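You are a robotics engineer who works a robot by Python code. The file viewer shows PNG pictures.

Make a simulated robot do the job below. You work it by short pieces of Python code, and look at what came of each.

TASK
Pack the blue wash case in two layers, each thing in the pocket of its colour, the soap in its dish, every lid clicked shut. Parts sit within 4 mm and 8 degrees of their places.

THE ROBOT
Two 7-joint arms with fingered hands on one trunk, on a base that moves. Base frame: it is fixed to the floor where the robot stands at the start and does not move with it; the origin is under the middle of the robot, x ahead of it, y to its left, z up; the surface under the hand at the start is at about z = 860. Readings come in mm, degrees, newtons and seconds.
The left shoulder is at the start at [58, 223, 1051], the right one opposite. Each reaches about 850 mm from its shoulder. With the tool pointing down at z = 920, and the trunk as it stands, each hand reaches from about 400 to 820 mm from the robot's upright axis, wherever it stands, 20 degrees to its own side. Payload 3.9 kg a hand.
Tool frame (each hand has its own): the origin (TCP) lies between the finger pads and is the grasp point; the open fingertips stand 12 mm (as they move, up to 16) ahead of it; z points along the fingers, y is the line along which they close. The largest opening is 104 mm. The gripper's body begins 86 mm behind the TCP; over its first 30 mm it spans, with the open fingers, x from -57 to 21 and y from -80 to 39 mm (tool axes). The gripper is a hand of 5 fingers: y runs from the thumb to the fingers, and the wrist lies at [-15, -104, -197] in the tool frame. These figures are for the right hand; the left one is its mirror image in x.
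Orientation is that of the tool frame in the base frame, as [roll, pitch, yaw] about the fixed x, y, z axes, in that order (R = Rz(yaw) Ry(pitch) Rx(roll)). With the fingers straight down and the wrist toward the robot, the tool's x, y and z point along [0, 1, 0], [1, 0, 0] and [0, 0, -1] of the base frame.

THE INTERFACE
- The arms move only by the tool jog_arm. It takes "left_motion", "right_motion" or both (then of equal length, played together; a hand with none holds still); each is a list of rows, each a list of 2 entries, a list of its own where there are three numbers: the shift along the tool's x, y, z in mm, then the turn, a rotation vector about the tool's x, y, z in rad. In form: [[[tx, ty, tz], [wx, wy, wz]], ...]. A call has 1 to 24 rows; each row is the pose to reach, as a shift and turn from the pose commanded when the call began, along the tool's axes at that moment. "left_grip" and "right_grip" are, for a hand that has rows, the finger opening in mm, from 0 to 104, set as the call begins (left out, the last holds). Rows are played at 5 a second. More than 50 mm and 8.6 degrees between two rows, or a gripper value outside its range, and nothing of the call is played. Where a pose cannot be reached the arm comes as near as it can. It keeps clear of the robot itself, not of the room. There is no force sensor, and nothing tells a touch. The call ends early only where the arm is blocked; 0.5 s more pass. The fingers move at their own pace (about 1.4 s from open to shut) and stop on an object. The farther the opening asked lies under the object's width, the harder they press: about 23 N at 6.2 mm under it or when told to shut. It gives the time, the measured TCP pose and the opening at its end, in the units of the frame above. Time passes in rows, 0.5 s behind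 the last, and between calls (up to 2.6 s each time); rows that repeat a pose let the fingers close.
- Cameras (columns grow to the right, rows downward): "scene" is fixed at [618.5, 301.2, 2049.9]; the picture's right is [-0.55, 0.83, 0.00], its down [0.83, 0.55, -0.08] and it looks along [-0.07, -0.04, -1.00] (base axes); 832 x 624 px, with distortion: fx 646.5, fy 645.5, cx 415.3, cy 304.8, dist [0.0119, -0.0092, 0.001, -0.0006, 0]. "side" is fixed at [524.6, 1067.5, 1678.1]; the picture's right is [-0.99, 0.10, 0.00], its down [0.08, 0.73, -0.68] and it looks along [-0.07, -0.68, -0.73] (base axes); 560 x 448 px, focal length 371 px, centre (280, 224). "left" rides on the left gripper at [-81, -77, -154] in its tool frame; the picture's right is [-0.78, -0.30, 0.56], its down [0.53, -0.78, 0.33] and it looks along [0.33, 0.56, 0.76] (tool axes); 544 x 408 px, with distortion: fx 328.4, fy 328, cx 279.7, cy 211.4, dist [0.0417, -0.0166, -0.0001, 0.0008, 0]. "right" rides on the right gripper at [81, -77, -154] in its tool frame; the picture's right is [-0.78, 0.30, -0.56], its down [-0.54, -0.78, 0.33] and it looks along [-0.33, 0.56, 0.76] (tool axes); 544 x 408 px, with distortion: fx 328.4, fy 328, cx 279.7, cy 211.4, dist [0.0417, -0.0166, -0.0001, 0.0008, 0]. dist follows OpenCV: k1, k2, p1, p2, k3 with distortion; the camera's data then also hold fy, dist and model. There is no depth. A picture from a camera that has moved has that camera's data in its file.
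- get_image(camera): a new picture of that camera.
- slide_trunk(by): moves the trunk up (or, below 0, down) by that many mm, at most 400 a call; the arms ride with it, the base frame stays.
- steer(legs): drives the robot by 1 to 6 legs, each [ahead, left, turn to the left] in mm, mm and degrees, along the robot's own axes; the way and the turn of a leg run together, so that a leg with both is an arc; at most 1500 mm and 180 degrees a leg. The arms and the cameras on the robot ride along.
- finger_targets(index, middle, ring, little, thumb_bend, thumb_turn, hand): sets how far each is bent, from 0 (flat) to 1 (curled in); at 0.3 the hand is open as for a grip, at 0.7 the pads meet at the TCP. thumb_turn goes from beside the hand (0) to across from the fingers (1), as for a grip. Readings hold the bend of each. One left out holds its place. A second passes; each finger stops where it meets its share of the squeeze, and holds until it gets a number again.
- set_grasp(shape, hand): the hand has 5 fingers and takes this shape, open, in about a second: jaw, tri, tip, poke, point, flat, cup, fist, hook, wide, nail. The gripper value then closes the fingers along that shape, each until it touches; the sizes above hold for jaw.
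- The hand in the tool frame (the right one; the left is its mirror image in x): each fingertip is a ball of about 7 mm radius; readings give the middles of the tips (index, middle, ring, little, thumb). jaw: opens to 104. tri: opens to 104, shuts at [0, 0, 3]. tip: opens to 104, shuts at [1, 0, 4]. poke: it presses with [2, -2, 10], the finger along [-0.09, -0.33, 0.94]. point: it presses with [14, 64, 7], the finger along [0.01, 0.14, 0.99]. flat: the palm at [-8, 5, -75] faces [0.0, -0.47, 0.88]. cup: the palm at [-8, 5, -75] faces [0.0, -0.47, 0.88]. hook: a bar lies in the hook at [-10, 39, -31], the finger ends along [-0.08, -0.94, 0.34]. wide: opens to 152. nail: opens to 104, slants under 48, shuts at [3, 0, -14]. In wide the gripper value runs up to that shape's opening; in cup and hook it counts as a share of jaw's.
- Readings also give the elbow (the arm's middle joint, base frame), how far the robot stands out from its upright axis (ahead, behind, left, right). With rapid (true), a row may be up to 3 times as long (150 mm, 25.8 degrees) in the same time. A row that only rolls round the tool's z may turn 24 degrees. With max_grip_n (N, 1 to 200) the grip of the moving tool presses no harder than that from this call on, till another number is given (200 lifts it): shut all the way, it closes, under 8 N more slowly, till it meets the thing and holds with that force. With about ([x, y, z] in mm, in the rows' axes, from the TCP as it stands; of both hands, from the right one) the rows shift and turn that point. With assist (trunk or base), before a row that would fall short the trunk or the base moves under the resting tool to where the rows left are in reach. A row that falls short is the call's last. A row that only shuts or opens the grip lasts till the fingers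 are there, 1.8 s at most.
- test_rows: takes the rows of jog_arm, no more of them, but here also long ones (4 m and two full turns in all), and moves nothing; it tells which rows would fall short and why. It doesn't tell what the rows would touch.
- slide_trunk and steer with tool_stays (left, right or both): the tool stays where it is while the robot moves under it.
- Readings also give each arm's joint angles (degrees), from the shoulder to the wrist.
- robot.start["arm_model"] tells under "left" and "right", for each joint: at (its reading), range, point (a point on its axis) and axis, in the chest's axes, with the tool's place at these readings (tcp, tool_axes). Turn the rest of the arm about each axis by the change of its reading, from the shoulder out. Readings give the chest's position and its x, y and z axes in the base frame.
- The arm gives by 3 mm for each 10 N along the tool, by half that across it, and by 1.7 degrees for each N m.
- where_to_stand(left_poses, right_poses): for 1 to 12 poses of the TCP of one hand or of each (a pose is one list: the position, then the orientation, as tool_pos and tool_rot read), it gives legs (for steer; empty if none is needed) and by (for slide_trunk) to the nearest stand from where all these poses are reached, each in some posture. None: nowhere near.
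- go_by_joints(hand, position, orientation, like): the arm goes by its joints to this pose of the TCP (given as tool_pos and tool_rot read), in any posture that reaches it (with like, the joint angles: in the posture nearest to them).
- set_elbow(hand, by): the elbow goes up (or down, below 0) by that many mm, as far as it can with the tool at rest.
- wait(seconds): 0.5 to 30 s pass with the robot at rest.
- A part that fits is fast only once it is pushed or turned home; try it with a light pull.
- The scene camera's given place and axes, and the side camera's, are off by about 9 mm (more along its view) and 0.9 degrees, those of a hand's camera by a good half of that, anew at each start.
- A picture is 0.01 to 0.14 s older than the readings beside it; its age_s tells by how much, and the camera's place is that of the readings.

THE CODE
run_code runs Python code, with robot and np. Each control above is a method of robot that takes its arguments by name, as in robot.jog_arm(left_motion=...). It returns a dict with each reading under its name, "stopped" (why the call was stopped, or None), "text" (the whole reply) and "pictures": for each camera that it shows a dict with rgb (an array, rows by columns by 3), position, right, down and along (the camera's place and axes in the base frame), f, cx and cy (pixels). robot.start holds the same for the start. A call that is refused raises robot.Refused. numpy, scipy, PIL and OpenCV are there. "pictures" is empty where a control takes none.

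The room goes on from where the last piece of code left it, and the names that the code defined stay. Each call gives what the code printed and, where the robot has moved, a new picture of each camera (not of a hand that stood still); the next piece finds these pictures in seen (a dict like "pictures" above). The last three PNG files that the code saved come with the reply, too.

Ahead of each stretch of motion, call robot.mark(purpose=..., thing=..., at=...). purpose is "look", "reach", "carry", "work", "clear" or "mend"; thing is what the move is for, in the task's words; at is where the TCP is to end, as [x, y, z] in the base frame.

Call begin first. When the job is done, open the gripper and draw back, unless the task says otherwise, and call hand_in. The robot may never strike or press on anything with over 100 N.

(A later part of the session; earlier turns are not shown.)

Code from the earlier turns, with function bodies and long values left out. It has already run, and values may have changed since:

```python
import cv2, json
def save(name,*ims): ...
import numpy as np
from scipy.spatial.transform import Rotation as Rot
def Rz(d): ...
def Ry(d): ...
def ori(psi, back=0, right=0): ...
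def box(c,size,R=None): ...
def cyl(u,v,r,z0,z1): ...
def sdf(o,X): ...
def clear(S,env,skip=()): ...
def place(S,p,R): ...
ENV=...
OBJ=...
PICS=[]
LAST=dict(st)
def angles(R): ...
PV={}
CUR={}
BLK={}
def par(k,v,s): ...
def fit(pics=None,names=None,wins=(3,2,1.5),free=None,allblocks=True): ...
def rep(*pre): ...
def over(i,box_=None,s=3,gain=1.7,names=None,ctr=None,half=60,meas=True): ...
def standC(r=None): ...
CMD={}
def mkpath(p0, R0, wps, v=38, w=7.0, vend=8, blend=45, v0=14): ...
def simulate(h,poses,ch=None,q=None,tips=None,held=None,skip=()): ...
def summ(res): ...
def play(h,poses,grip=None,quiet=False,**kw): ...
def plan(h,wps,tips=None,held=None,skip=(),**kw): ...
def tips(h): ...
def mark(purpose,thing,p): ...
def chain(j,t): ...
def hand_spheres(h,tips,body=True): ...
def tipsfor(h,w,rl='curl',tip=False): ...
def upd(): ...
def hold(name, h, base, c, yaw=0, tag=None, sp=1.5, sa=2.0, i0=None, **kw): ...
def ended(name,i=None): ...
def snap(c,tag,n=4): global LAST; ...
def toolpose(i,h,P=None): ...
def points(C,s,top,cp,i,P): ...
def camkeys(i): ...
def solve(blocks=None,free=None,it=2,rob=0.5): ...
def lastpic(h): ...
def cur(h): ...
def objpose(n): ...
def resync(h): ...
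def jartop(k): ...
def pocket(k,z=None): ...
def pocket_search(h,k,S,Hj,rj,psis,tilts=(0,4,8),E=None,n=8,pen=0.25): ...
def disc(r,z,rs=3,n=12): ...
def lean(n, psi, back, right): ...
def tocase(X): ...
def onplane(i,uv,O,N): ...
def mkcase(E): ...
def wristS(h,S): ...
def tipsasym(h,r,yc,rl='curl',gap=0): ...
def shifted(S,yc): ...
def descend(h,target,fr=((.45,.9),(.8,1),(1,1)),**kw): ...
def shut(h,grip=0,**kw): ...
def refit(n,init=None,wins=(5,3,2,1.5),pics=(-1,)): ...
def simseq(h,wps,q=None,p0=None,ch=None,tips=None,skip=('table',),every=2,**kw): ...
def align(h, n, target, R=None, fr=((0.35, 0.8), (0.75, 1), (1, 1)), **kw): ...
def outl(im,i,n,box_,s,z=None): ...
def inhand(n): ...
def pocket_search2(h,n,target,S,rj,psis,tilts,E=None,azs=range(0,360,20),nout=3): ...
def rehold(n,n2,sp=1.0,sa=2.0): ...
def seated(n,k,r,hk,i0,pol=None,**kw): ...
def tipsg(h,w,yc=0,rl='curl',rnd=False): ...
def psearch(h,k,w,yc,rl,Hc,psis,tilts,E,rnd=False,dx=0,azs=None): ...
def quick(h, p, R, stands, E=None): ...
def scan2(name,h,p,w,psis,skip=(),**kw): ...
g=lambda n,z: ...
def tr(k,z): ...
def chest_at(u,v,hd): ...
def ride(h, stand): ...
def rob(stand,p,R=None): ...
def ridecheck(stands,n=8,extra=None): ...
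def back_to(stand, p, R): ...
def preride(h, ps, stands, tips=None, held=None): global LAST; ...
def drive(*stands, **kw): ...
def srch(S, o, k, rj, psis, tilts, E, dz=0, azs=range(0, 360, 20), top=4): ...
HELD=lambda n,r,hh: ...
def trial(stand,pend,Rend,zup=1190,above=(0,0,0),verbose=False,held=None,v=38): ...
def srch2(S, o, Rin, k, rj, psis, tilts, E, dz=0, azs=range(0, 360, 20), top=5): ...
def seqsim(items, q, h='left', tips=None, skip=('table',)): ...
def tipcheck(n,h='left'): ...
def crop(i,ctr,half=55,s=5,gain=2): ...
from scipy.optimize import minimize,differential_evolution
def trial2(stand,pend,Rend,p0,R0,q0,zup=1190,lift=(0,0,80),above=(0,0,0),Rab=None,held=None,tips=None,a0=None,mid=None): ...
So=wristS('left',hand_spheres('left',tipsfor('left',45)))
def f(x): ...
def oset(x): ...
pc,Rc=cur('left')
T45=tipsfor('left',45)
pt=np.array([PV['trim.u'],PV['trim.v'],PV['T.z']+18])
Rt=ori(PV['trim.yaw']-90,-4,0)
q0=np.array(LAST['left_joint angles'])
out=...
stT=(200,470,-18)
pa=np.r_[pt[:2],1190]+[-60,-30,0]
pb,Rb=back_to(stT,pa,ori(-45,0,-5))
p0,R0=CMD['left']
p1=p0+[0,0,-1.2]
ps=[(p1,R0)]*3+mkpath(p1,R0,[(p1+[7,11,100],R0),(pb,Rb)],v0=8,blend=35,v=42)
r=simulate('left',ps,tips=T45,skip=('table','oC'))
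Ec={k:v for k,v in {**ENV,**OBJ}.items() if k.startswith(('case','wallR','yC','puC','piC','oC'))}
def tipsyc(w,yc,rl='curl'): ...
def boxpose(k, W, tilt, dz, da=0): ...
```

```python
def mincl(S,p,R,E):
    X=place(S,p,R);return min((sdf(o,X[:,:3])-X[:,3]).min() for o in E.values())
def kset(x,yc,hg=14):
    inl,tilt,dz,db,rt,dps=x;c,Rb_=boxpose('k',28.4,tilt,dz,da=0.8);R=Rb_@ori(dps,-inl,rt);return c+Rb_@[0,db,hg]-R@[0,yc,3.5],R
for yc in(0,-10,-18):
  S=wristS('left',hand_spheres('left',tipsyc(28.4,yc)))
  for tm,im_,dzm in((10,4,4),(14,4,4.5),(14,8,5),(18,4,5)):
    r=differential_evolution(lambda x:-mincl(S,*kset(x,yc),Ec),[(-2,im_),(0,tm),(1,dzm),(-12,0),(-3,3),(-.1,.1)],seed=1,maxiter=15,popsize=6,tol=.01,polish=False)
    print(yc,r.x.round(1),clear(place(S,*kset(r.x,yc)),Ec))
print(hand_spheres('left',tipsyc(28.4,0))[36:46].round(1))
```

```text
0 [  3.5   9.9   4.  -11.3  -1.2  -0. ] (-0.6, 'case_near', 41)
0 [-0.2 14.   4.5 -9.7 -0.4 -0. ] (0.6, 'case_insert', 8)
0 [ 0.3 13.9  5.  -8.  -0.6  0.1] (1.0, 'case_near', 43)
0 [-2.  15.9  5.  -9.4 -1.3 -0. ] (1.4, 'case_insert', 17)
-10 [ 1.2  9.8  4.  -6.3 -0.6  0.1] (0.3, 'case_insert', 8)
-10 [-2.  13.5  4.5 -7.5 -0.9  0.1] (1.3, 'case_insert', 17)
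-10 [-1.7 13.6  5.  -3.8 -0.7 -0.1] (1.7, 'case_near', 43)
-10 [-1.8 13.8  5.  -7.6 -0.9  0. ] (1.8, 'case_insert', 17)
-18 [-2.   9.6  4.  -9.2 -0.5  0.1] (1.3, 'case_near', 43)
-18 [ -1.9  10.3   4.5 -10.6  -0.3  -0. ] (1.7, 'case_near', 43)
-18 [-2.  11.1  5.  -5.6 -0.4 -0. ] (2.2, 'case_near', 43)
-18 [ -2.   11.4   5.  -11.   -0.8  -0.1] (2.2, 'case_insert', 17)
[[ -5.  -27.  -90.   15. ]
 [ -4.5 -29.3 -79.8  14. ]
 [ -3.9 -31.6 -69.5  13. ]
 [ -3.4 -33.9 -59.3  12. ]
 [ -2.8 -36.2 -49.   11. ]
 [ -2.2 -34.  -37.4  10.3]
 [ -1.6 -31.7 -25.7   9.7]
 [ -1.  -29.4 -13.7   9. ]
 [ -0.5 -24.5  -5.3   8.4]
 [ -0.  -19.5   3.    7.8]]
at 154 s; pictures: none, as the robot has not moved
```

```python
S=wristS('left',hand_spheres('left',tipsyc(28.4,0)))
for inl,tilt,dz,hg in((0,16,5,14.5),(3,14,5.5,14.5),(6,12,6.5,14),(4,14,6,14.5),(4,16,6,14.5),(6,14,7,14),(2,18,5.5,15),(0,20,5,15)):
    c,Rb_=boxpose('k',28.4,tilt,dz,da=1.5);R=Rb_@ori(0,-inl,0);p=c+Rb_@[0,-9,hg]-R@[0,0,3.5]
    print(inl,tilt,dz,[clear(place(S,p,R),{k:Ec[k]})[0::2] for k in('case_near','case_insert','case_left','case_ledgeL','puC','piC')])
c,Rb_=boxpose('k',28.4,14,6,da=1.5);Rk=Rb_@ori(0,-4,0);pk=c+Rb_@[0,-9,14.5]-Rk@[0,0,3.5];print(pk,angles(Rk))
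Rt=ori(PV['trim.yaw']-90,-4,0);pt=np.array([PV['trim.u'],PV['trim.v'],PV['T.z']+14.5])+Rz(PV['trim.yaw']-90)@[0,-9,0]-Rt@[0,0,3.5]
r=simulate('left',mkpath(np.r_[pt[:2],1190],ori(-45,0,-5),[(pt,Rt)]),ch=chest_at(*stT),tips=tipsfor('left',42),skip=('trim','table'));summ(r)
out=[trial2((u,v,hd),pk,Rk,pt,Rt,r[-1]['q'],a0=stT,Rab=ori(-25,-5,0)) for u in(-100,-40,20,80) for v in(0,60,120,180) for hd in(-20,-30,-45,-60)]
out.sort(key=lambda r:-min(r['arm1'],r['arm2'],3*r['m'],r['hand1']*1.5)+10*r['e'])
for r in out[:10]:print(r)
```

```text
0 16 5 [(3.1, 43), (1.2, 8), (8.0, 29), (19.9, 31), (38.8, 8), (36.6, 5)]
3 14 5.5 [(3.1, 43), (1.0, 8), (7.8, 29), (19.5, 31), (38.5, 8), (36.6, 5)]
6 12 6.5 [(2.9, 43), (0.9, 8), (7.6, 29), (19.1, 31), (38.3, 8), (36.6, 5)]
4 14 6 [(3.5, 43), (1.2, 8), (7.7, 29), (19.4, 31), (38.5, 8), (36.5, 5)]
4 16 6 [(4.9, 43), (0.9, 8), (7.4, 29), (18.7, 31), (38.6, 8), (36.0, 5)]
6 14 7 [(4.3, 43), (1.1, 8), (7.4, 29), (18.8, 31), (38.4, 8), (36.2, 5)]
2 18 5.5 [(5.5, 43), (1.2, 8), (7.5, 29), (19.0, 31), (38.8, 8), (35.9, 5)]
0 20 5 [(6.0, 43), (1.0, 8), (7.4, 29), (18.8, 31), (39.0, 8), (35.7, 5)]
[ 451.08 -189.94  892.1 ] [  3.18 -18.     0.  ]
rows 11 ikerr 0.0 margin 48 arm (80.1, 'wallB', 10) hand (31.2, 'blk2', 10) held (999, '', 0) other 722 qend [ 69  42 -85  52 114 -54 -62]
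{'stand': (-40, 0, -20), 'pb': [697.0, 297.0, 1190.0], 'psi': -23, 'e': 0.0, 'm': 28, 'arm1': 78.7, 'arm2': 88.5, 'hand1': 73.5, 'hand2': 68.9, 'q': [83, 5, -109, 66, 72, -69, 93]}
{'stand': (20, 60, -30), 'pb': [674.0, 315.0, 1190.0], 'psi': -13, 'e': 0.0, 'm': 29, 'arm1': 78.7, 'arm2': 91.8, 'hand1': 75.1, 'hand2': 68.9, 'q': [83, 7, -109, 75, 69, -74, 108]}
{'stand': (-100, 0, -30), 'pb': [779.0, 399.0, 1190.0], 'psi': -13, 'e': 0.0, 'm': 36, 'arm1': 78.6, 'arm2': 108.7, 'hand1': 68.0, 'hand2': 68.9, 'q': [83, 17, -108, 64, 73, -68, 89]}
{'stand': (-100, 0, -45), 'pb': [777.0, 551.0, 1190.0], 'psi': 2, 'e': 0.0, 'm': 28, 'arm1': 78.6, 'arm2': 113.6, 'hand1': 67.1, 'hand2': 68.9, 'q': [82, 40, -106, 83, 67, -71, 99]}
{'stand': (-100, 60, -30), 'pb': [791.0, 340.0, 1190.0], 'psi': -13, 'e': 0.0, 'm': 27, 'arm1': 78.6, 'arm2': 86.9, 'hand1': 66.8, 'hand2': 68.9, 'q': [82, 4, -108, 46, 77, -67, 82]}
{'stand': (-100, 60, -45), 'pb': [804.0, 497.0, 1190.0], 'psi': 2, 'e': 0.0, 'm': 31, 'arm1': 78.6, 'arm2': 118.0, 'hand1': 64.7, 'hand2': 68.9, 'q': [83, 29, -106, 70, 71, -70, 96]}
{'stand': (-100, 120, -45), 'pb': [832.0, 444.0, 1190.0], 'psi': 2, 'e': 0.0, 'm': 33, 'arm1': 78.6, 'arm2': 108.2, 'hand1': 62.1, 'hand2': 68.9, 'q': [82, 17, -106, 51, 75, -69, 90]}
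{'stand': (-40, 0, -30), 'pb': [720.0, 386.0, 1190.0], 'psi': -13, 'e': 0.0, 'm': 32, 'arm1': 78.6, 'arm2': 110.9, 'hand1': 74.1, 'hand2': 68.9, 'q': [84, 19, -108, 78, 68, -71, 101]}
{'stand': (-40, 60, -30), 'pb': [732.0, 328.0, 1190.0], 'psi': -13, 'e': 0.0, 'm': 30, 'arm1': 78.6, 'arm2': 92.9, 'hand1': 71.4, 'hand2': 68.9, 'q': [83, 7, -108, 63, 72, -71, 96]}
{'stand': (-40, 120, -45), 'pb': [778.0, 417.0, 1190.0], 'psi': 2, 'e': 0.0, 'm': 29, 'arm1': 78.6, 'arm2': 105.3, 'hand1': 67.0, 'hand2': 68.9, 'q': [83, 18, -107, 66, 72, -73, 103]}
at 154 s; pictures: none, as the robot has not moved
```

```python
mark('reach','trimmer',pt)
drive(stT);print(standC(),cur('left')[0],angles(cur('left')[1]));fit(pics=[-1])
ps=plan('left',[(pt+[-5,0,120],Rt),(pt+[0,0,55],Rt)],tips=tipsfor('left',42),skip=('table',))
play('left',ps,grip=40);tips('left')
p_=snap('left','t_above');fit(pics=[-1]);rep('trim','dish','soap')
save('a.png',over(-1,(200,120,460,400),4))
```

```text
now [198.  468.  -17.8]
[198.03 467.97 -17.79] [ 789.67  562.04 1189.76] [-44.71  -0.03  -4.96]
rows 10 ikerr 0.0 margin 49 arm (78.4, 'wallB', 9) hand (41.6, 'trim', 9) held (999, '', 0) other 336 qend [ 75  45 -86  58 113 -57 -57]
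left p [839.9 592.8 933.2] ang [-76.3  -4.1  -0.1] w 39.7 q [ 74  46 -85  59 112 -58 -56] elb [ 571.  817. 1197.] clr (80.6, 'wallB', 36)
   lag [-1.43  0.86  0.14] [0.07 0.12 0.01]
left bend [0.54, 0.55, 0.95, 0.96, 0.55, 1.0] tips [[-9.6, 27.0, 3.8], [9.0, 27.0, 4.0], [24.6, -6.9, -55.4], [36.1, -8.5, -62.2], [0.8, -26.9, 3.2]] w 39.7
trim.u=849.98(0.19) v=594.40(0.16) yaw=13.84(0.13) L=76.12(0.17) W=28.20(0.11) h=20.62(0.24)
dish.u=897.96(0.17) v=482.98(0.15) yaw=-34.58(0.12) L=56.28(0.12) W=83.07(0.16) h=15.25(0.26)
soap.u=794.37(0.22) v=442.44(0.22) yaw=15.37(0.45) L=38.76(0.28) W=66.52(0.47) h=21.09(0.36)
at 160 s; pictures: scene, right, left, side, a.png
```

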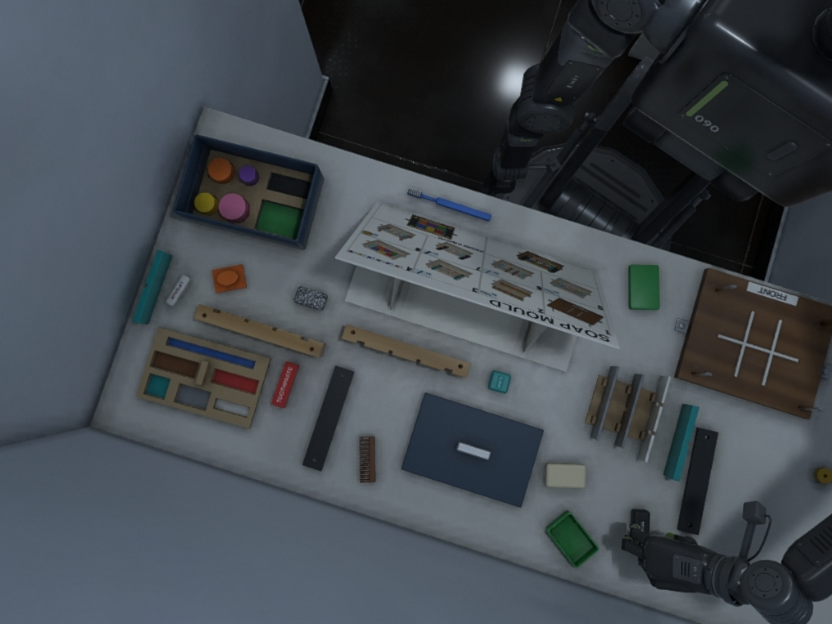

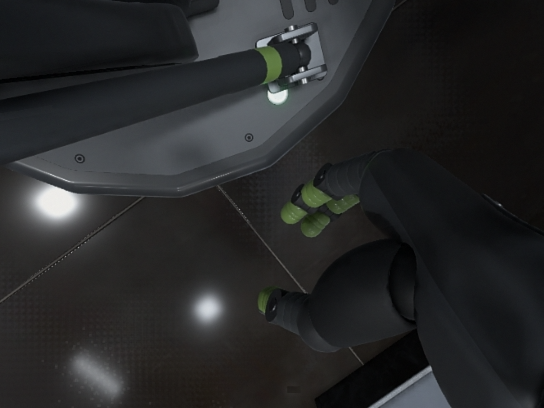

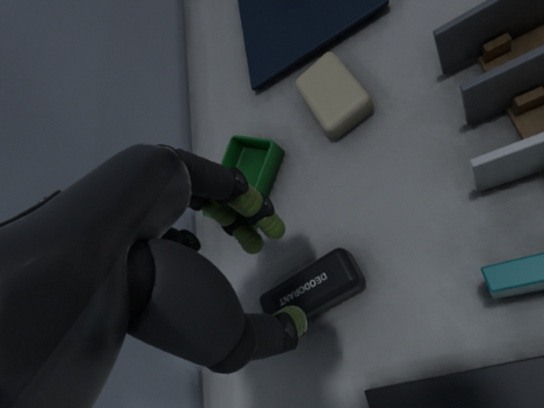

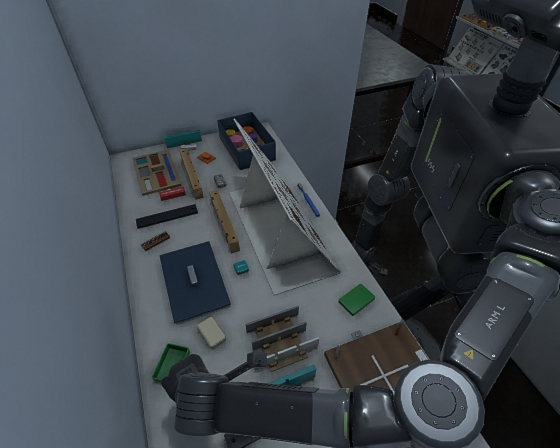

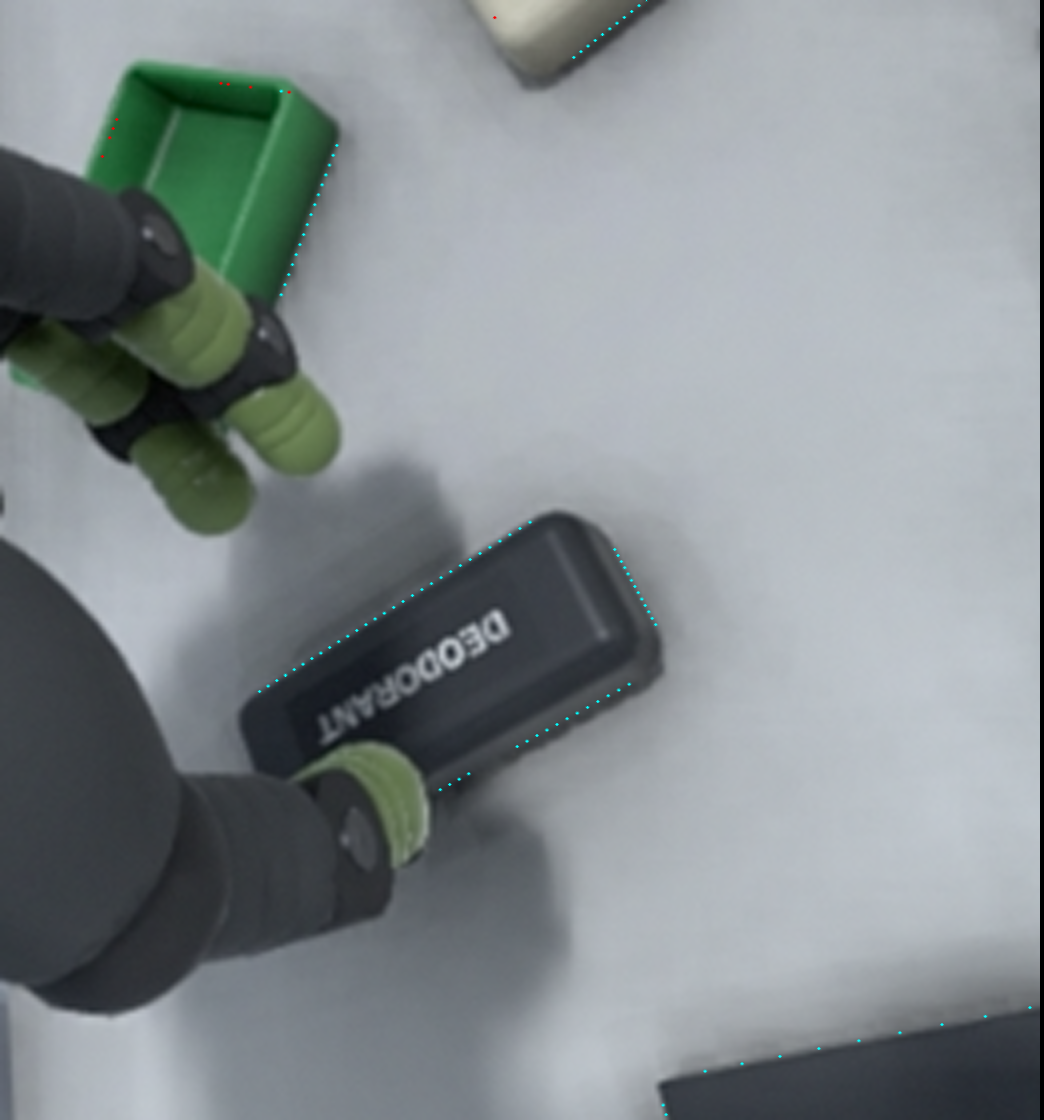

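```python
CUR['trim']['rho']=par('trim.rho',4.5,1.5);CUR['trim']['cr']=5
ii=[i for i in range(len(PICS)) if (i,'trim') in BLK];print(ii);fit(pics=ii,names=['trim'],wins=(2,1.5));rep('trim')
Rt=ori(PV['trim.yaw']-90,-3.5,0);pt=np.array([PV['trim.u'],PV['trim.v'],PV['T.z']+14.3])+Rz(PV['trim.yaw']-90)@[0,-9,0]-Rt@[0,-0.5,3.5]
pc,Rc=cur('left');p0,R0=CMD['left'];R1=Rt@Rc.T@R0;d=pt-pc;print(d)
play('left',[(p0+d*[g,g,f],R1) for f,g in((.35,.8),(.68,1),(.9,1),(1,1))])
p_=snap('left','t_at');fit(pics=[-1]);rep('trim');pc,Rc=cur('left');T=np.array(LAST['left_fingertips']);print([(Rz(-PV['trim.yaw'])@(pc+Rc@T[j]-[PV['trim.u'],PV['trim.v'],PV['T.z']])).round(1) for j in(0,1,4)],angles(Rc))
save('a.png',over(-1,(190,180,390,360),5))
```

```text
[0, 1, 7, 8, 9, 10, 11, 14, 42, 43, 45, 58, 60, 76, 77, 78]
trim.u=849.96(0.19) v=594.38(0.16) yaw=13.82(0.12) L=76.51(0.22) W=28.62(0.19) h=21.11(0.31) rho=4.23(0.46)
[  0.51   0.82 -54.92]
left p [841.9 594.1 877.8] ang [-75.8  -3.4  -0.2] w 39.7 q [ 68  43 -83  52 112 -54 -62] elb [ 569.  802. 1167.] clr (82.8, 'wallB', 36)
   lag [-0.03  1.26 -0.34] [-0.04  0.25  0.19]
trim.u=850.06(0.18) v=594.47(0.15) yaw=13.82(0.12) L=76.54(0.22) W=28.79(0.19) h=21.03(0.30) rho=4.59(0.45)
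[array([-17. , -25.5,  12.6]), array([  1.6, -25.3,  12.4]), array([-7. , 28.3, 16.5])] [-75.74  -3.56  -0.05]
at 162 s; pictures: scene, left, side, a.png
```

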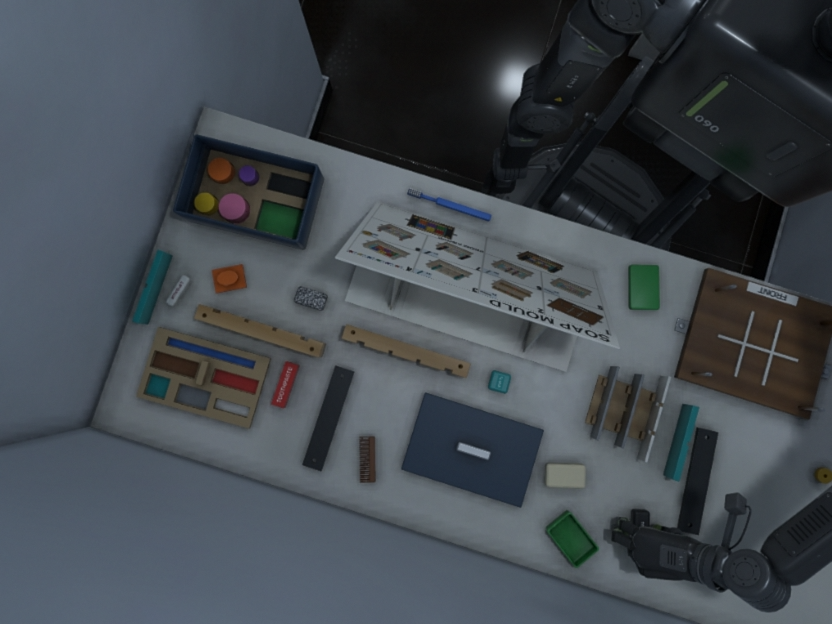

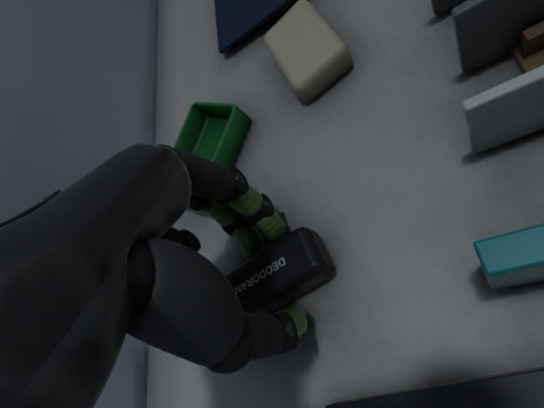

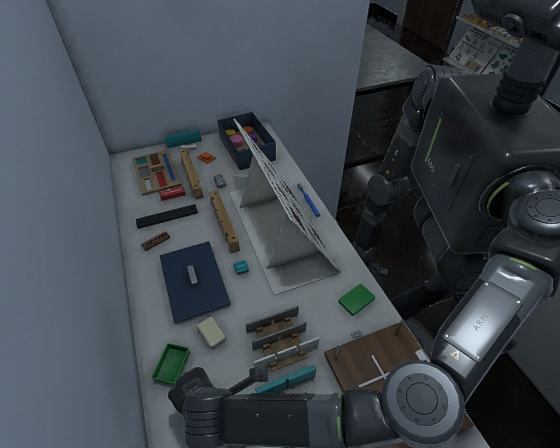

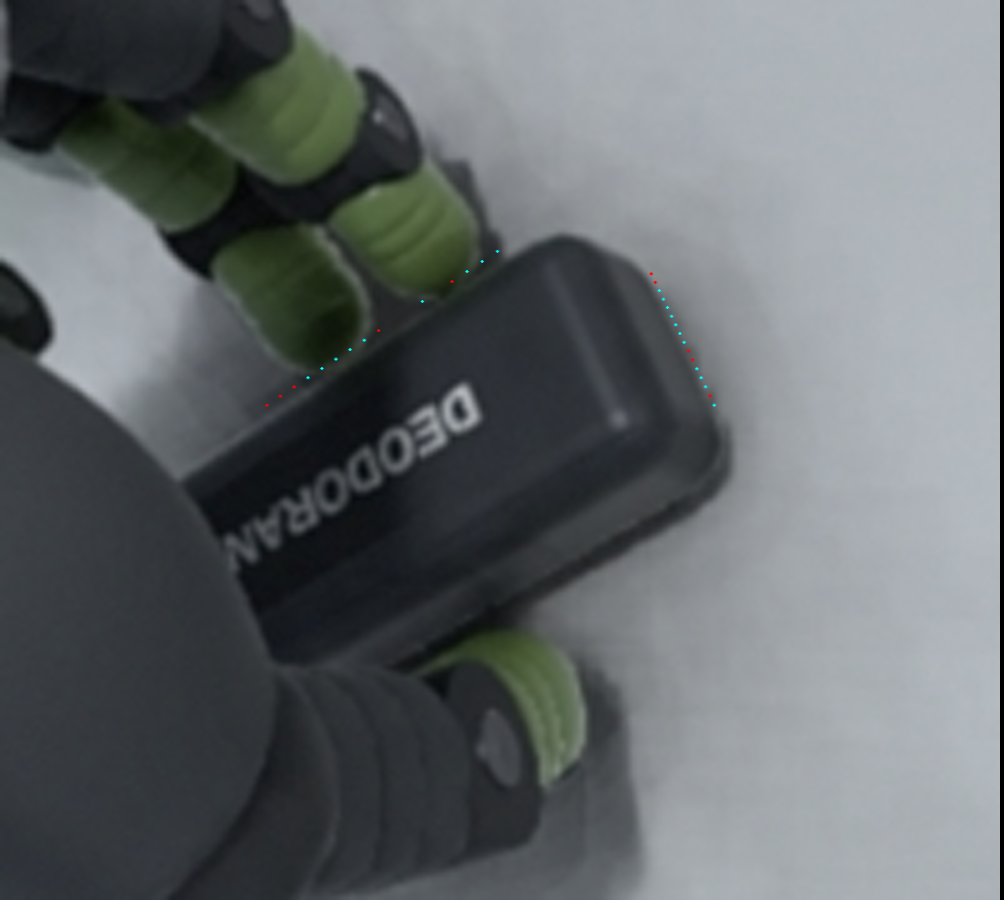

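```python
p0,R0=CMD['left'];R1=ori(0,1,0);R1=R0@ori(0).T@R1
play('left',[(p0+Rz(PV['trim.yaw'])@[-0.8,-1,-1.0],R1)]*6,grip=0);tips('left')
p_=snap('left','t_grip');i=len(PICS)-1;ended('trim',i-1);BLK.pop((i-1,'trim'),None);fit(pics=[-2,-1]);rep('trim');OBJ.pop('trim')
tb=np.array([PV['trim.u'],PV['trim.v'],PV['T.z']])
hold('trim','left',CUR['trim'],tb,yaw=PV['trim.yaw'],sa=3);refit('trimH',wins=(5,4,3,2,1.5));tipcheck('trimH');print(objpose('trimH')[0]-tb,objpose('trimH')[1][:,2])
save('a.png',over(-1,(190,180,390,360),5,gain=2.3))
```

```text
left p [840.4 591.3 876.7] ang [-75.8  -2.3  -0.2] w 19.6 q [ 67  43 -82  53 113 -54 -63] elb [ 565.  806. 1168.] clr (85.0, 'wallB', 36)
   lag [-0.92 -0.39 -0.44] [-0.14  0.23  0.19]
left bend [0.61, 0.61, 1.0, 1.0, 0.59, 1.0] tips [[-8.9, 17.7, 4.8], [8.9, 18.2, 3.9], [24.6, -7.8, -61.5], [36.2, -8.1, -67.8], [-0.6, -21.2, 3.7]] w 19.6
trim.u=849.97(0.18) v=594.36(0.15) yaw=13.81(0.12) L=76.52(0.22) W=28.64(0.19) h=21.23(0.31) rho=4.31(0.46)
trimH.x=8.22(0.48) y=-2.17(0.51) z=17.44(0.68) rz=-1.58(0.90) rx=1.36(2.41) ry=1.17(1.66)
[(np.float64(26.52), [-16.6, -20.7, 12.0]), (np.float64(20.6), [1.2, -20.6, 13.2]), (np.float64(20.86), [-9.7, 18.5, 13.9])]
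[-3.21  1.01  1.31] [ 0.03 -0.02  1.  ]
at 164 s; pictures: scene, left, side, a.png
```

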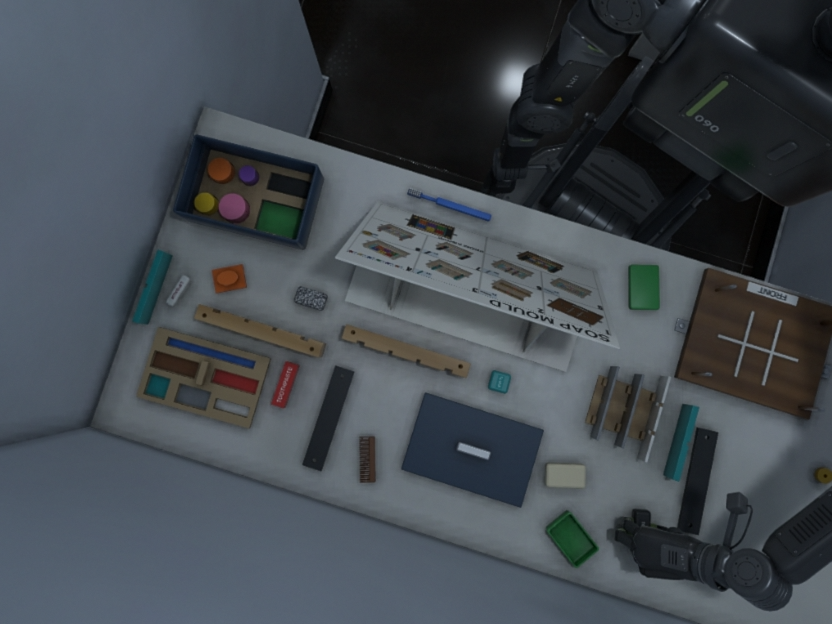

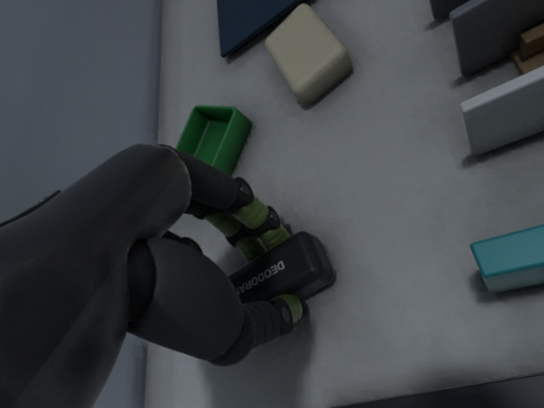

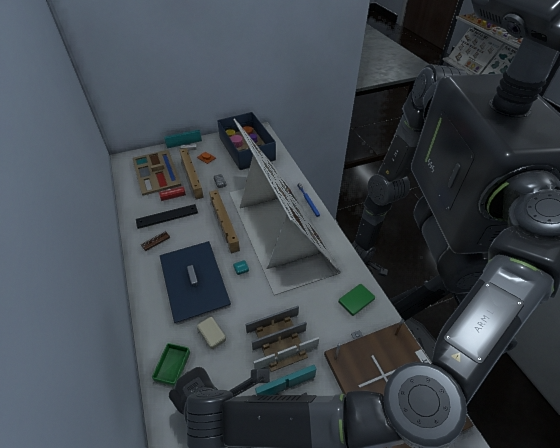

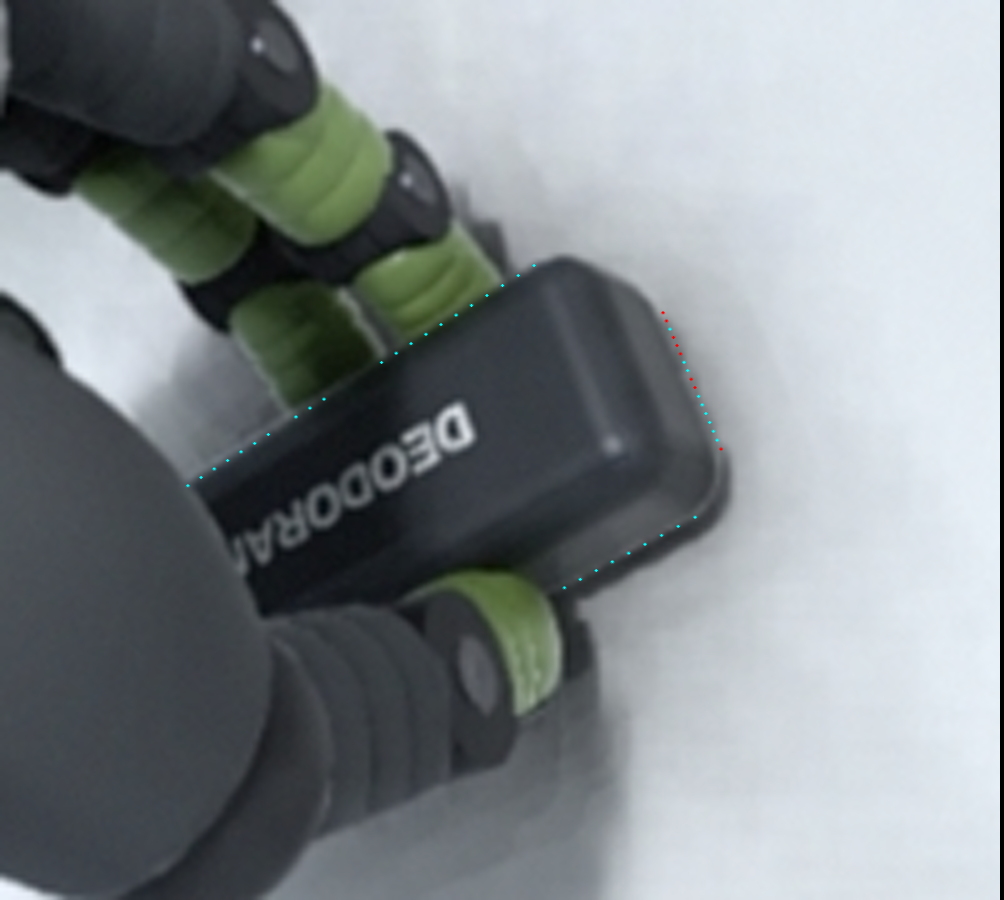

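```python
def HELDB(n,L,W,hh,rs=3):
    P=[[x,y,z,rs] for x in np.linspace(-L/2+rs,L/2-rs,5) for y in np.linspace(-W/2+rs,W/2-rs,3) for z in(rs,max(hh-rs,rs))];return place(np.array(P),*inhand(n))
ht=HELDB('trimH',76.5,28.6,21);stK=(10,60,-32);pa=np.r_[pk[:2],1190];pb,Rb=back_to(stK,pa,ori(-25,-5,0));print(pb,angles(Rb))
p0,R0=CMD['left'];ps=plan('left',[(p0+[-5,-5,90],R0),(pb+[40,60,-60],ori(-30,-4,0)),(pb,Rb)],held=ht,skip=('table',),v0=8,v=42)
preride('left',ps,[stK],held=ht)
mark('carry','deodorant to its pocket',pk)
play('left',ps);tips('left')
p_=snap('left','t_air');rehold('trimH','trimH2',sp=2,sa=4);fit(pics=[-1],names=[n for n in CUR if 'H' not in n]);refit('trimH2',wins=(4,3,2,1.5));tipcheck('trimH2')
save('a.png',over(-1,(190,180,390,360),5,gain=2.3))
```

```text
[ 687.49  332.52 1190.  ] [-10.79  -5.     0.  ]
rows 15 ikerr 0.0 margin 27 arm (82.9, 'wallB', 0) hand (41.1, 'blk2', 0) held (52.8, 'blk2', 0) other 336 qend [110  18 -92  90  77 -88  79]
ride [(44.2, 'board', 248, np.float64(0.62))]
left p [ 687.8  333.  1189.7] ang [-11.   -4.9   0.1] w 19.5 q [110  18 -92  91  78 -88  79] elb [ 590.  666. 1368.] clr (104.8, 'chest', 0)
   lag [ 0.34  0.49 -0.3 ] [ 0.08 -0.12 -0.21]
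left bend [0.61, 0.62, 1.0, 1.0, 0.59, 1.0] tips [[-8.9, 17.7, 4.8], [8.9, 18.2, 3.9], [25.2, -5.2, -64.8], [37.5, -5.3, -70.2], [-0.6, -21.2, 3.7]] w 19.5
trimH2.x=9.57(0.63) y=-1.06(0.61) z=18.72(0.82) rz=-0.95(1.12) rx=-0.44(2.94) ry=-0.32(2.02)
[(np.float64(26.67), [-17.6, -20.0, 13.2]), (np.float64(19.63), [0.2, -19.6, 14.3]), (np.float64(22.31), [-11.4, 19.2, 15.4])]
at 168 s; pictures: scene, left, side, a.png
```

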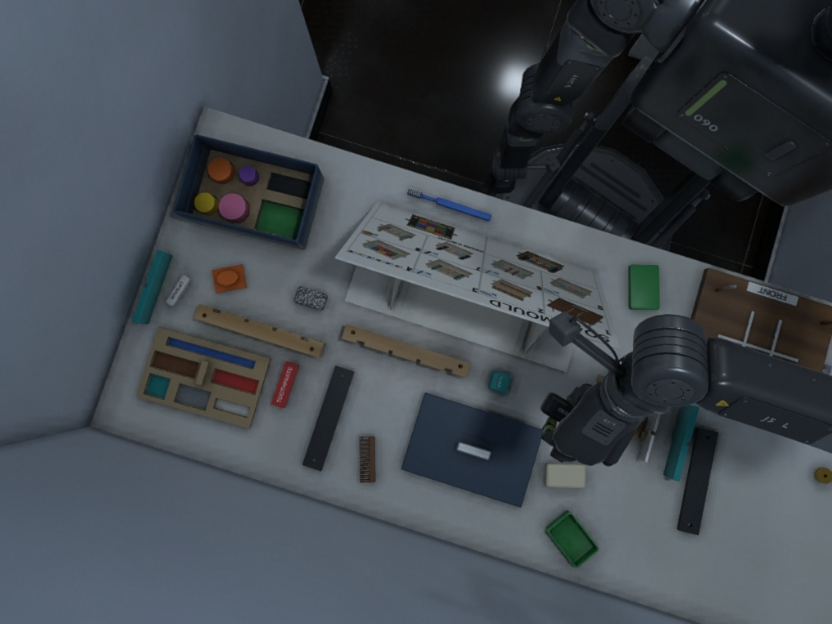

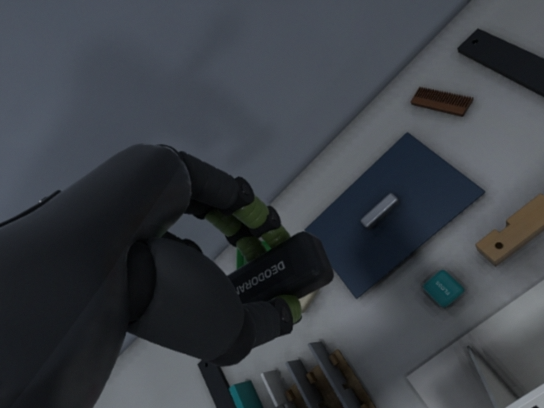

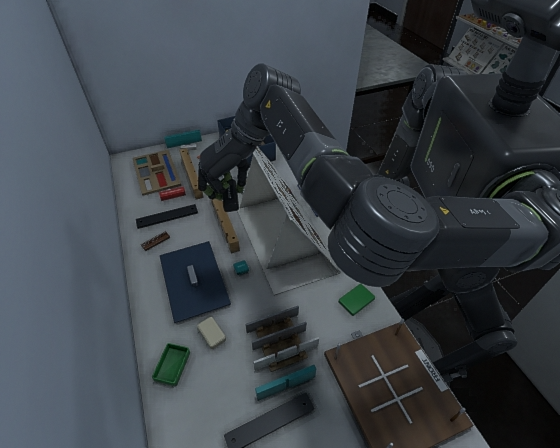

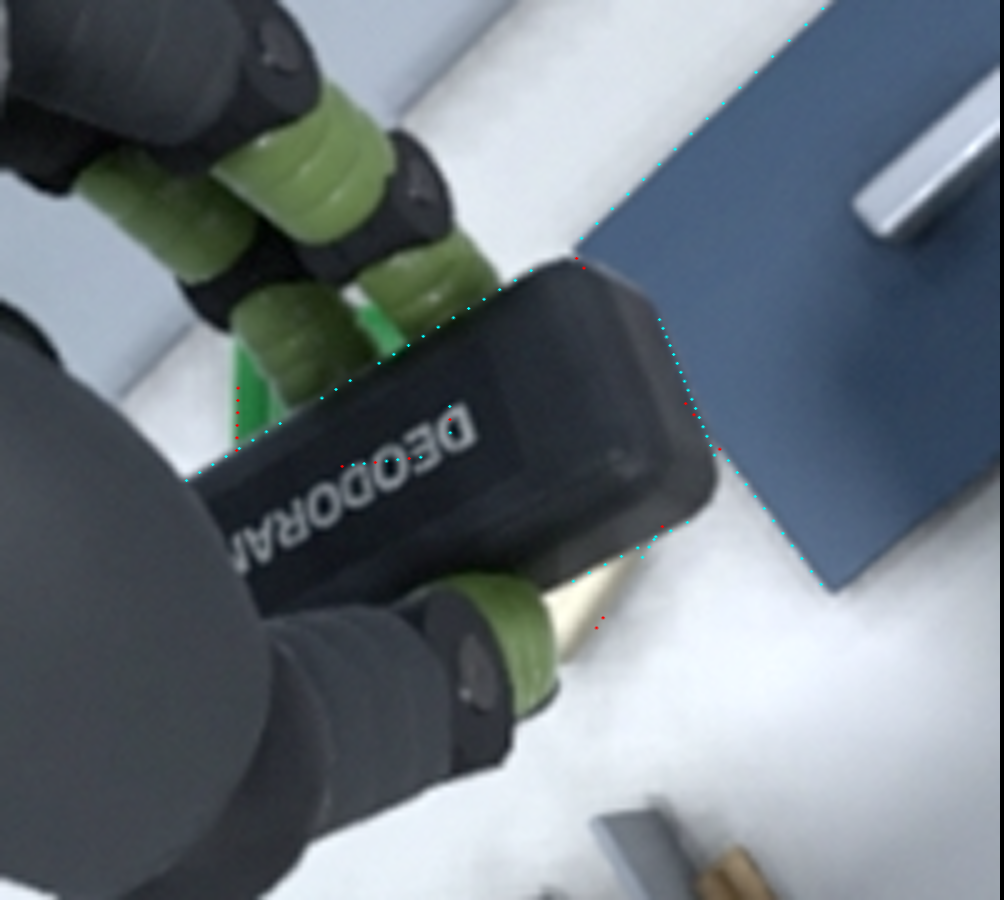

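```python
def maskheld(i,n,name,L,W,hh):
    i%=len(PICS);p,R=toolpose(i,'left');o,Ro=inhand(n);M=R@Ro;PICS[i]['env']=dict(PICS[i]['env']);PICS[i]['env'][name]=box(p+R@o+M@[0,0,hh/2],[L,W,hh],M)
    for k in[k for k in BLK if k[0]==i and 'H' not in k[1]]:BLK.pop(k)
maskheld(-1,'trimH2','trim',76.5,28.6,21);fit(pics=[-1])
drive(stK);print(standC(),cur('left')[0],angles(cur('left')[1]));maskheld(-1,'trimH2','trim',76.5,28.6,21);fit(pics=[-1]);rep('trimH2','Pk');upd();tipcheck('trimH2')
def tool_for(n,c,Robj):
    o,Ro=inhand(n);R=Robj@Ro.T;return np.array(c,float)-R@o,R
def alignR(n,c,Robj,**kw): return align('left',n,c,tool_for(n,c,Robj)[1],**kw)
Ec={k:v for k,v in {**ENV,**OBJ}.items() if k.startswith(('case','wallR','yC','puC','piC','oC'))};Sq=wristS('left',hand_spheres('left',LAST['left_fingertips']))
for tilt,dz in((14,6),(16,5.5),(18,5),(18,6)):
    c,Rb_=boxpose('k',28.6,tilt,dz,da=1.3);pk,Rk=tool_for('trimH2',c,Rb_@Rz(90));print(tilt,dz,angles(Rk),[clear(place(Sq,pk,Rk),{k:Ec[k]})[0::2] for k in('case_near','case_insert','case_left')])
save('a.png',over(-1,None,2))
```

```text
now [  8.4  59.9 -32.2]
[  8.39  59.86 -32.16] [ 450.43 -190.55 1189.74] [-25.42  -4.99   0.24]
trimH2.x=9.05(0.67) y=-1.31(0.53) z=17.75(0.86) rz=-0.97(1.01) rx=-2.15(2.73) ry=-0.19(1.94)
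Pk.a=-36.12(0.03) b=56.09(0.06) L=33.05(0.03) W=81.03(0.06)
[(np.float64(26.76), [-17.1, -20.6, 11.6]), (np.float64(20.23), [0.7, -20.2, 12.8]), (np.float64(21.5), [-10.8, 18.6, 15.0])]
14 6 [  5.82 -17.1    1.55] [(4.5, 43), (0.3, 8), (7.7, 30)]
16 5.5 [  5.76 -19.1    1.64] [(5.9, 43), (-0.6, 8), (7.7, 30)]
18 5 [  5.7  -21.1    1.73] [(7.2, 43), (-1.4, 8), (7.3, 29)]
18 6 [  5.7  -21.1    1.73] [(7.2, 43), (-0.4, 8), (7.6, 29)]
at 171 s; pictures: scene, right, left, side, a.png
```

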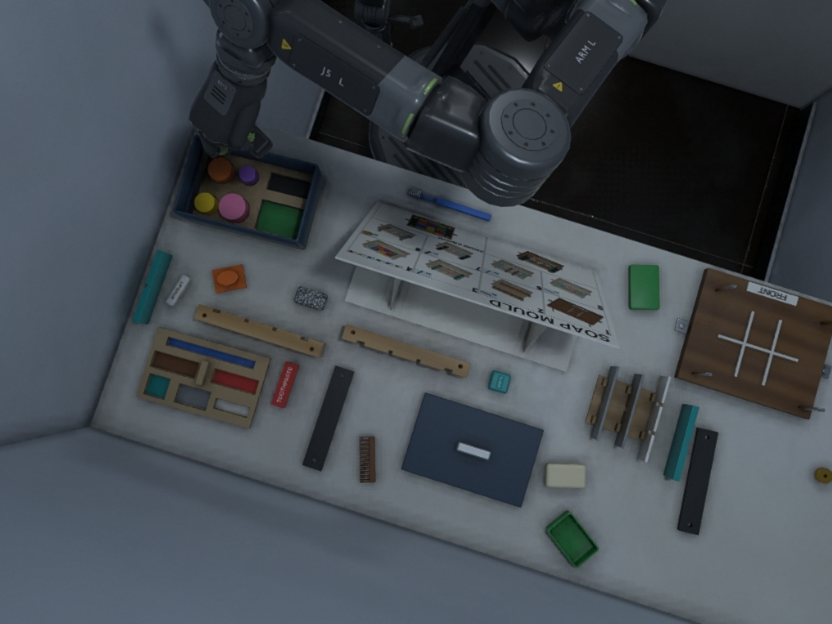

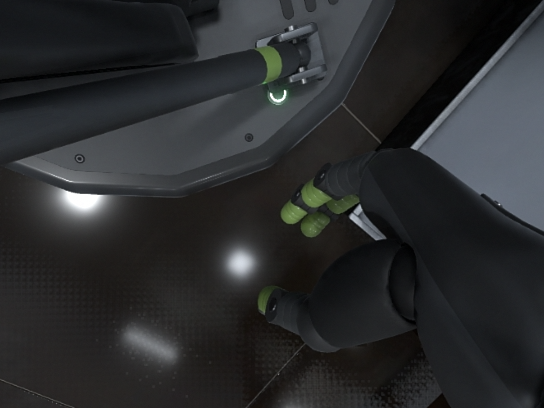

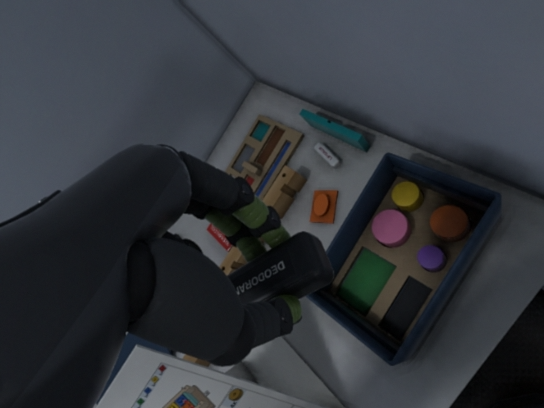

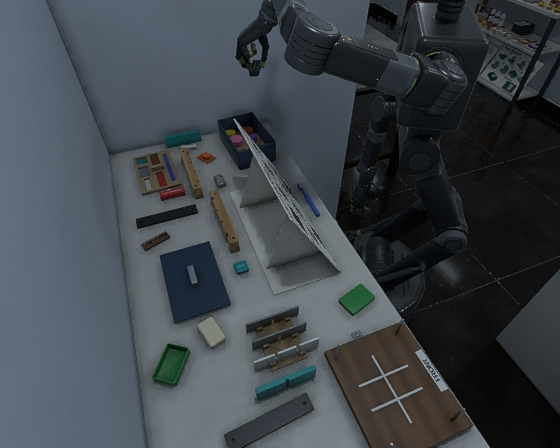

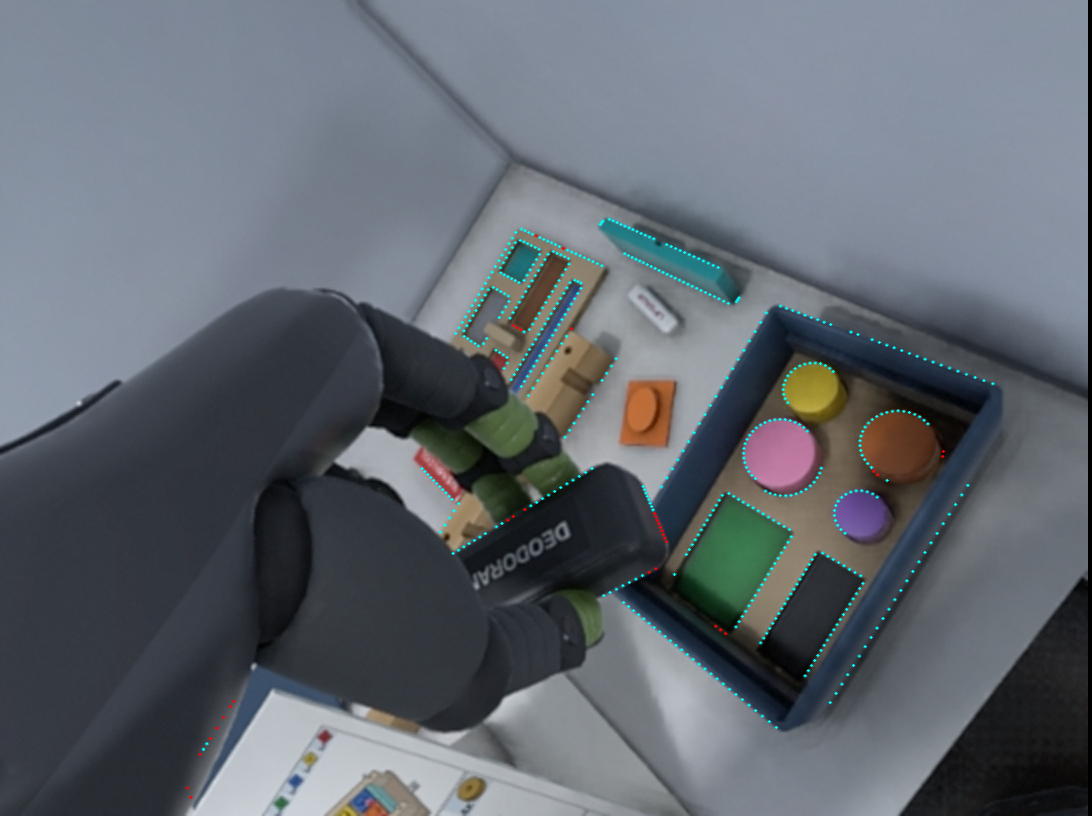

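```python
i=len(PICS)-1;print([(j,PICS[j].get('tag')) for j in range(i-3,i+1)])
bx=(225,220,345,320)
save('a.png',over(i-2,bx,5,gain=3,names=[]),over(i-1,bx,5,gain=3,names=[]),over(i,bx,5,gain=3,names=[]))
def shiftof(i,j,box_):
    x0,y0,x1,y1=box_;A=PICS[i]['rgb'][y0:y1,x0:x1].mean(2).astype(np.float32);B=PICS[j]['rgb'][y0:y1,x0:x1].mean(2).astype(np.float32)
    W=np.eye(2,3,dtype=np.float32);cc,W=cv2.findTransformECC(A,B,W,cv2.MOTION_TRANSLATION,(3,100,1e-6),None,1);return W[:,2].round(2),round(cc,2)
for b in((268,257,290,275),(238,274,260,290)):print(shiftof(i-2,i-1,b),shiftof(i-1,i,b))
```

```text
[(79, 't_at'), (80, 't_grip'), (81, 't_air'), (82, 'drive')]
(array([0.34, 0.07], dtype=float32), 0.96) (array([ 0.01, -0.01], dtype=float32), 1.0)
(array([ 0.08, -0.32], dtype=float32), 0.98) (array([0.05, 0.03], dtype=float32), 0.98)
at 171 s; pictures: a.png
```

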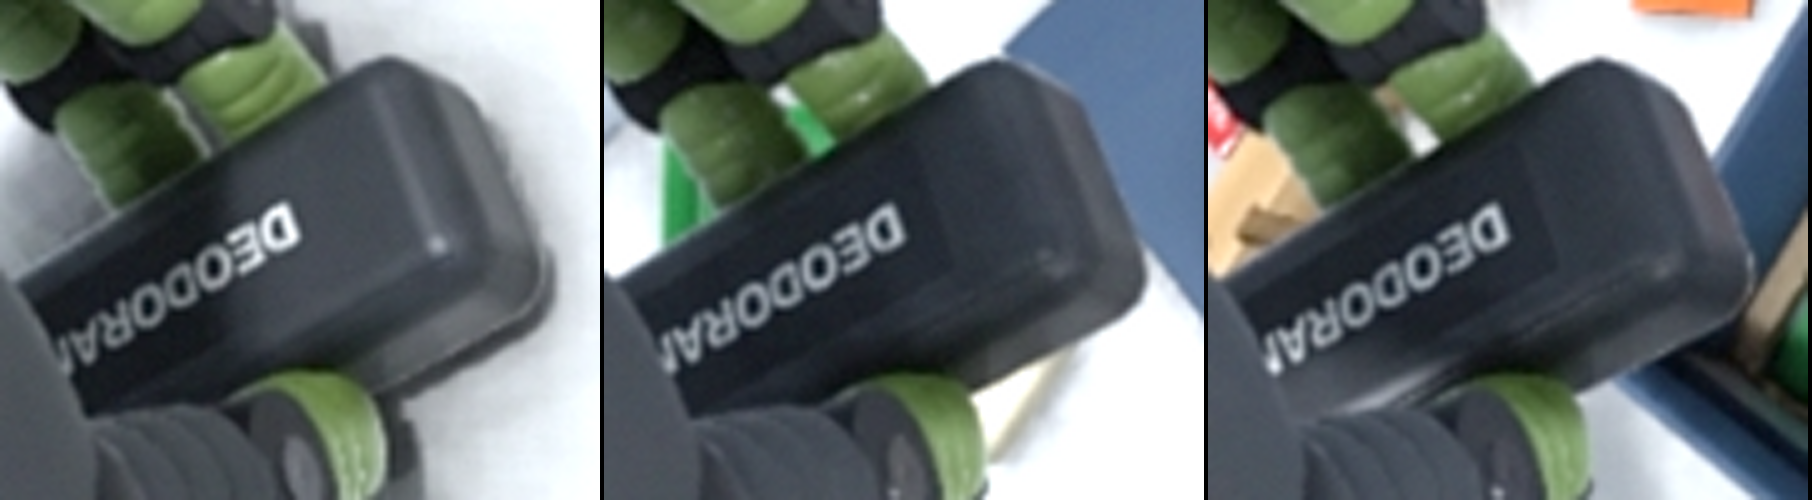

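```python
BLK.pop((i,'trimH2'),None);CUR['trimH2']['t']=(i-1,i);solve();rep('trimH2')
ck,Rb_=boxpose('k',28.6,14,6.0,da=1.3);Rok=Rb_@Rz(90);pk,Rk=tool_for('trimH2',ck,Rok);print(angles(Rk),clear(place(Sq,pk,Rk),Ec));ht=HELDB('trimH2',76.5,28.6,21,4)
for z in(70,50,35,25,15,5,0):
    r=simulate('left',[(pk+[0,0,z]+np.array([.12,-.03,0])*max(0,z-10),Rk)],held=ht,skip=('case_insert','table'))[0];print(z,r['hand'],r['held'],r['arm'])
ps=plan('left',[(pk+[14,-4,125],Rk),(pk+[1.8,-.5,25],Rk)],held=ht,vend=6,skip=('table',))
play('left',ps)
p_=snap('left','t_case');maskheld(-1,'trimH2','trim',76.5,28.6,21);fit(pics=[-1]);rep('Pk','oS');print(shiftof(i,len(PICS)-1,(268,257,290,275)))
c,Ro=objpose('trimH2');print(tocase(c),tocase(ck),np.degrees(Rot.from_matrix(Ro@Rok.T).as_rotvec()))
save('a.png',over(-1,(180,150,460,408),4,gain=2.4))
```

```text
trimH2.x=9.42(0.66) y=-1.15(0.63) z=18.52(0.91) rz=-0.95(1.11) rx=-0.44(2.93) ry=-0.31(2.03)
[  5.87 -15.4    1.35] (1.8, 'case_insert', 8)
70 (27.0, 'case_near', 45) (15.9, 'case_left', 24) (99.7, 'chest', 0)
50 (14.2, 'case_near', 45) (13.6, 'case_left', 24) (98.8, 'chest', 0)
35 (9.1, 'case_near', 44) (10.8, 'case_ledgeL', 24) (98.0, 'chest', 0)
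25 (5.3, 'case_near', 43) (8.0, 'case_ledgeL', 24) (97.3, 'chest', 0)
15 (4.1, 'case_near', 43) (7.6, 'case_ledgeL', 24) (96.5, 'chest', 0)
5 (3.5, 'case_near', 43) (7.5, 'case_ledgeL', 25) (94.9, 'board', 23)
0 (3.5, 'case_near', 43) (7.5, 'case_ledgeL', 25) (94.2, 'board', 23)
rows 11 ikerr 0.0 margin 27 arm (97.2, 'chest', 10) hand (5.3, 'case_near', 10) held (8.1, 'case_ledgeL', 10) other 336 qend [  85   10 -106   76   68  -80  110]
left p [ 454.8 -189.9  916.6] ang [  5.8 -15.1   1.3] w 19.2 q [  85    9 -106   76   68  -80  110] elb [ 437.  103. 1227.] clr (96.9, 'chest', 0)
   lag [ 0.18  0.88 -0.52] [-0.02 -0.3  -0.08]
Pk.a=-36.08(0.03) b=56.09(0.05) L=33.05(0.03) W=81.01(0.06)
oS.u=457.62(0.68) v=-305.25(0.69) z=864.60(0.44) rx=-1.37(1.33) ry=-1.16(1.39)
(array([ 0.55, -0.21], dtype=float32), 0.98)
[[-32.01  56.22  39.22]] [[-34.77  56.2   14.68]] [ 0.04 -0.1  -0.12]
at 174 s; pictures: scene, left, side, a.png
```

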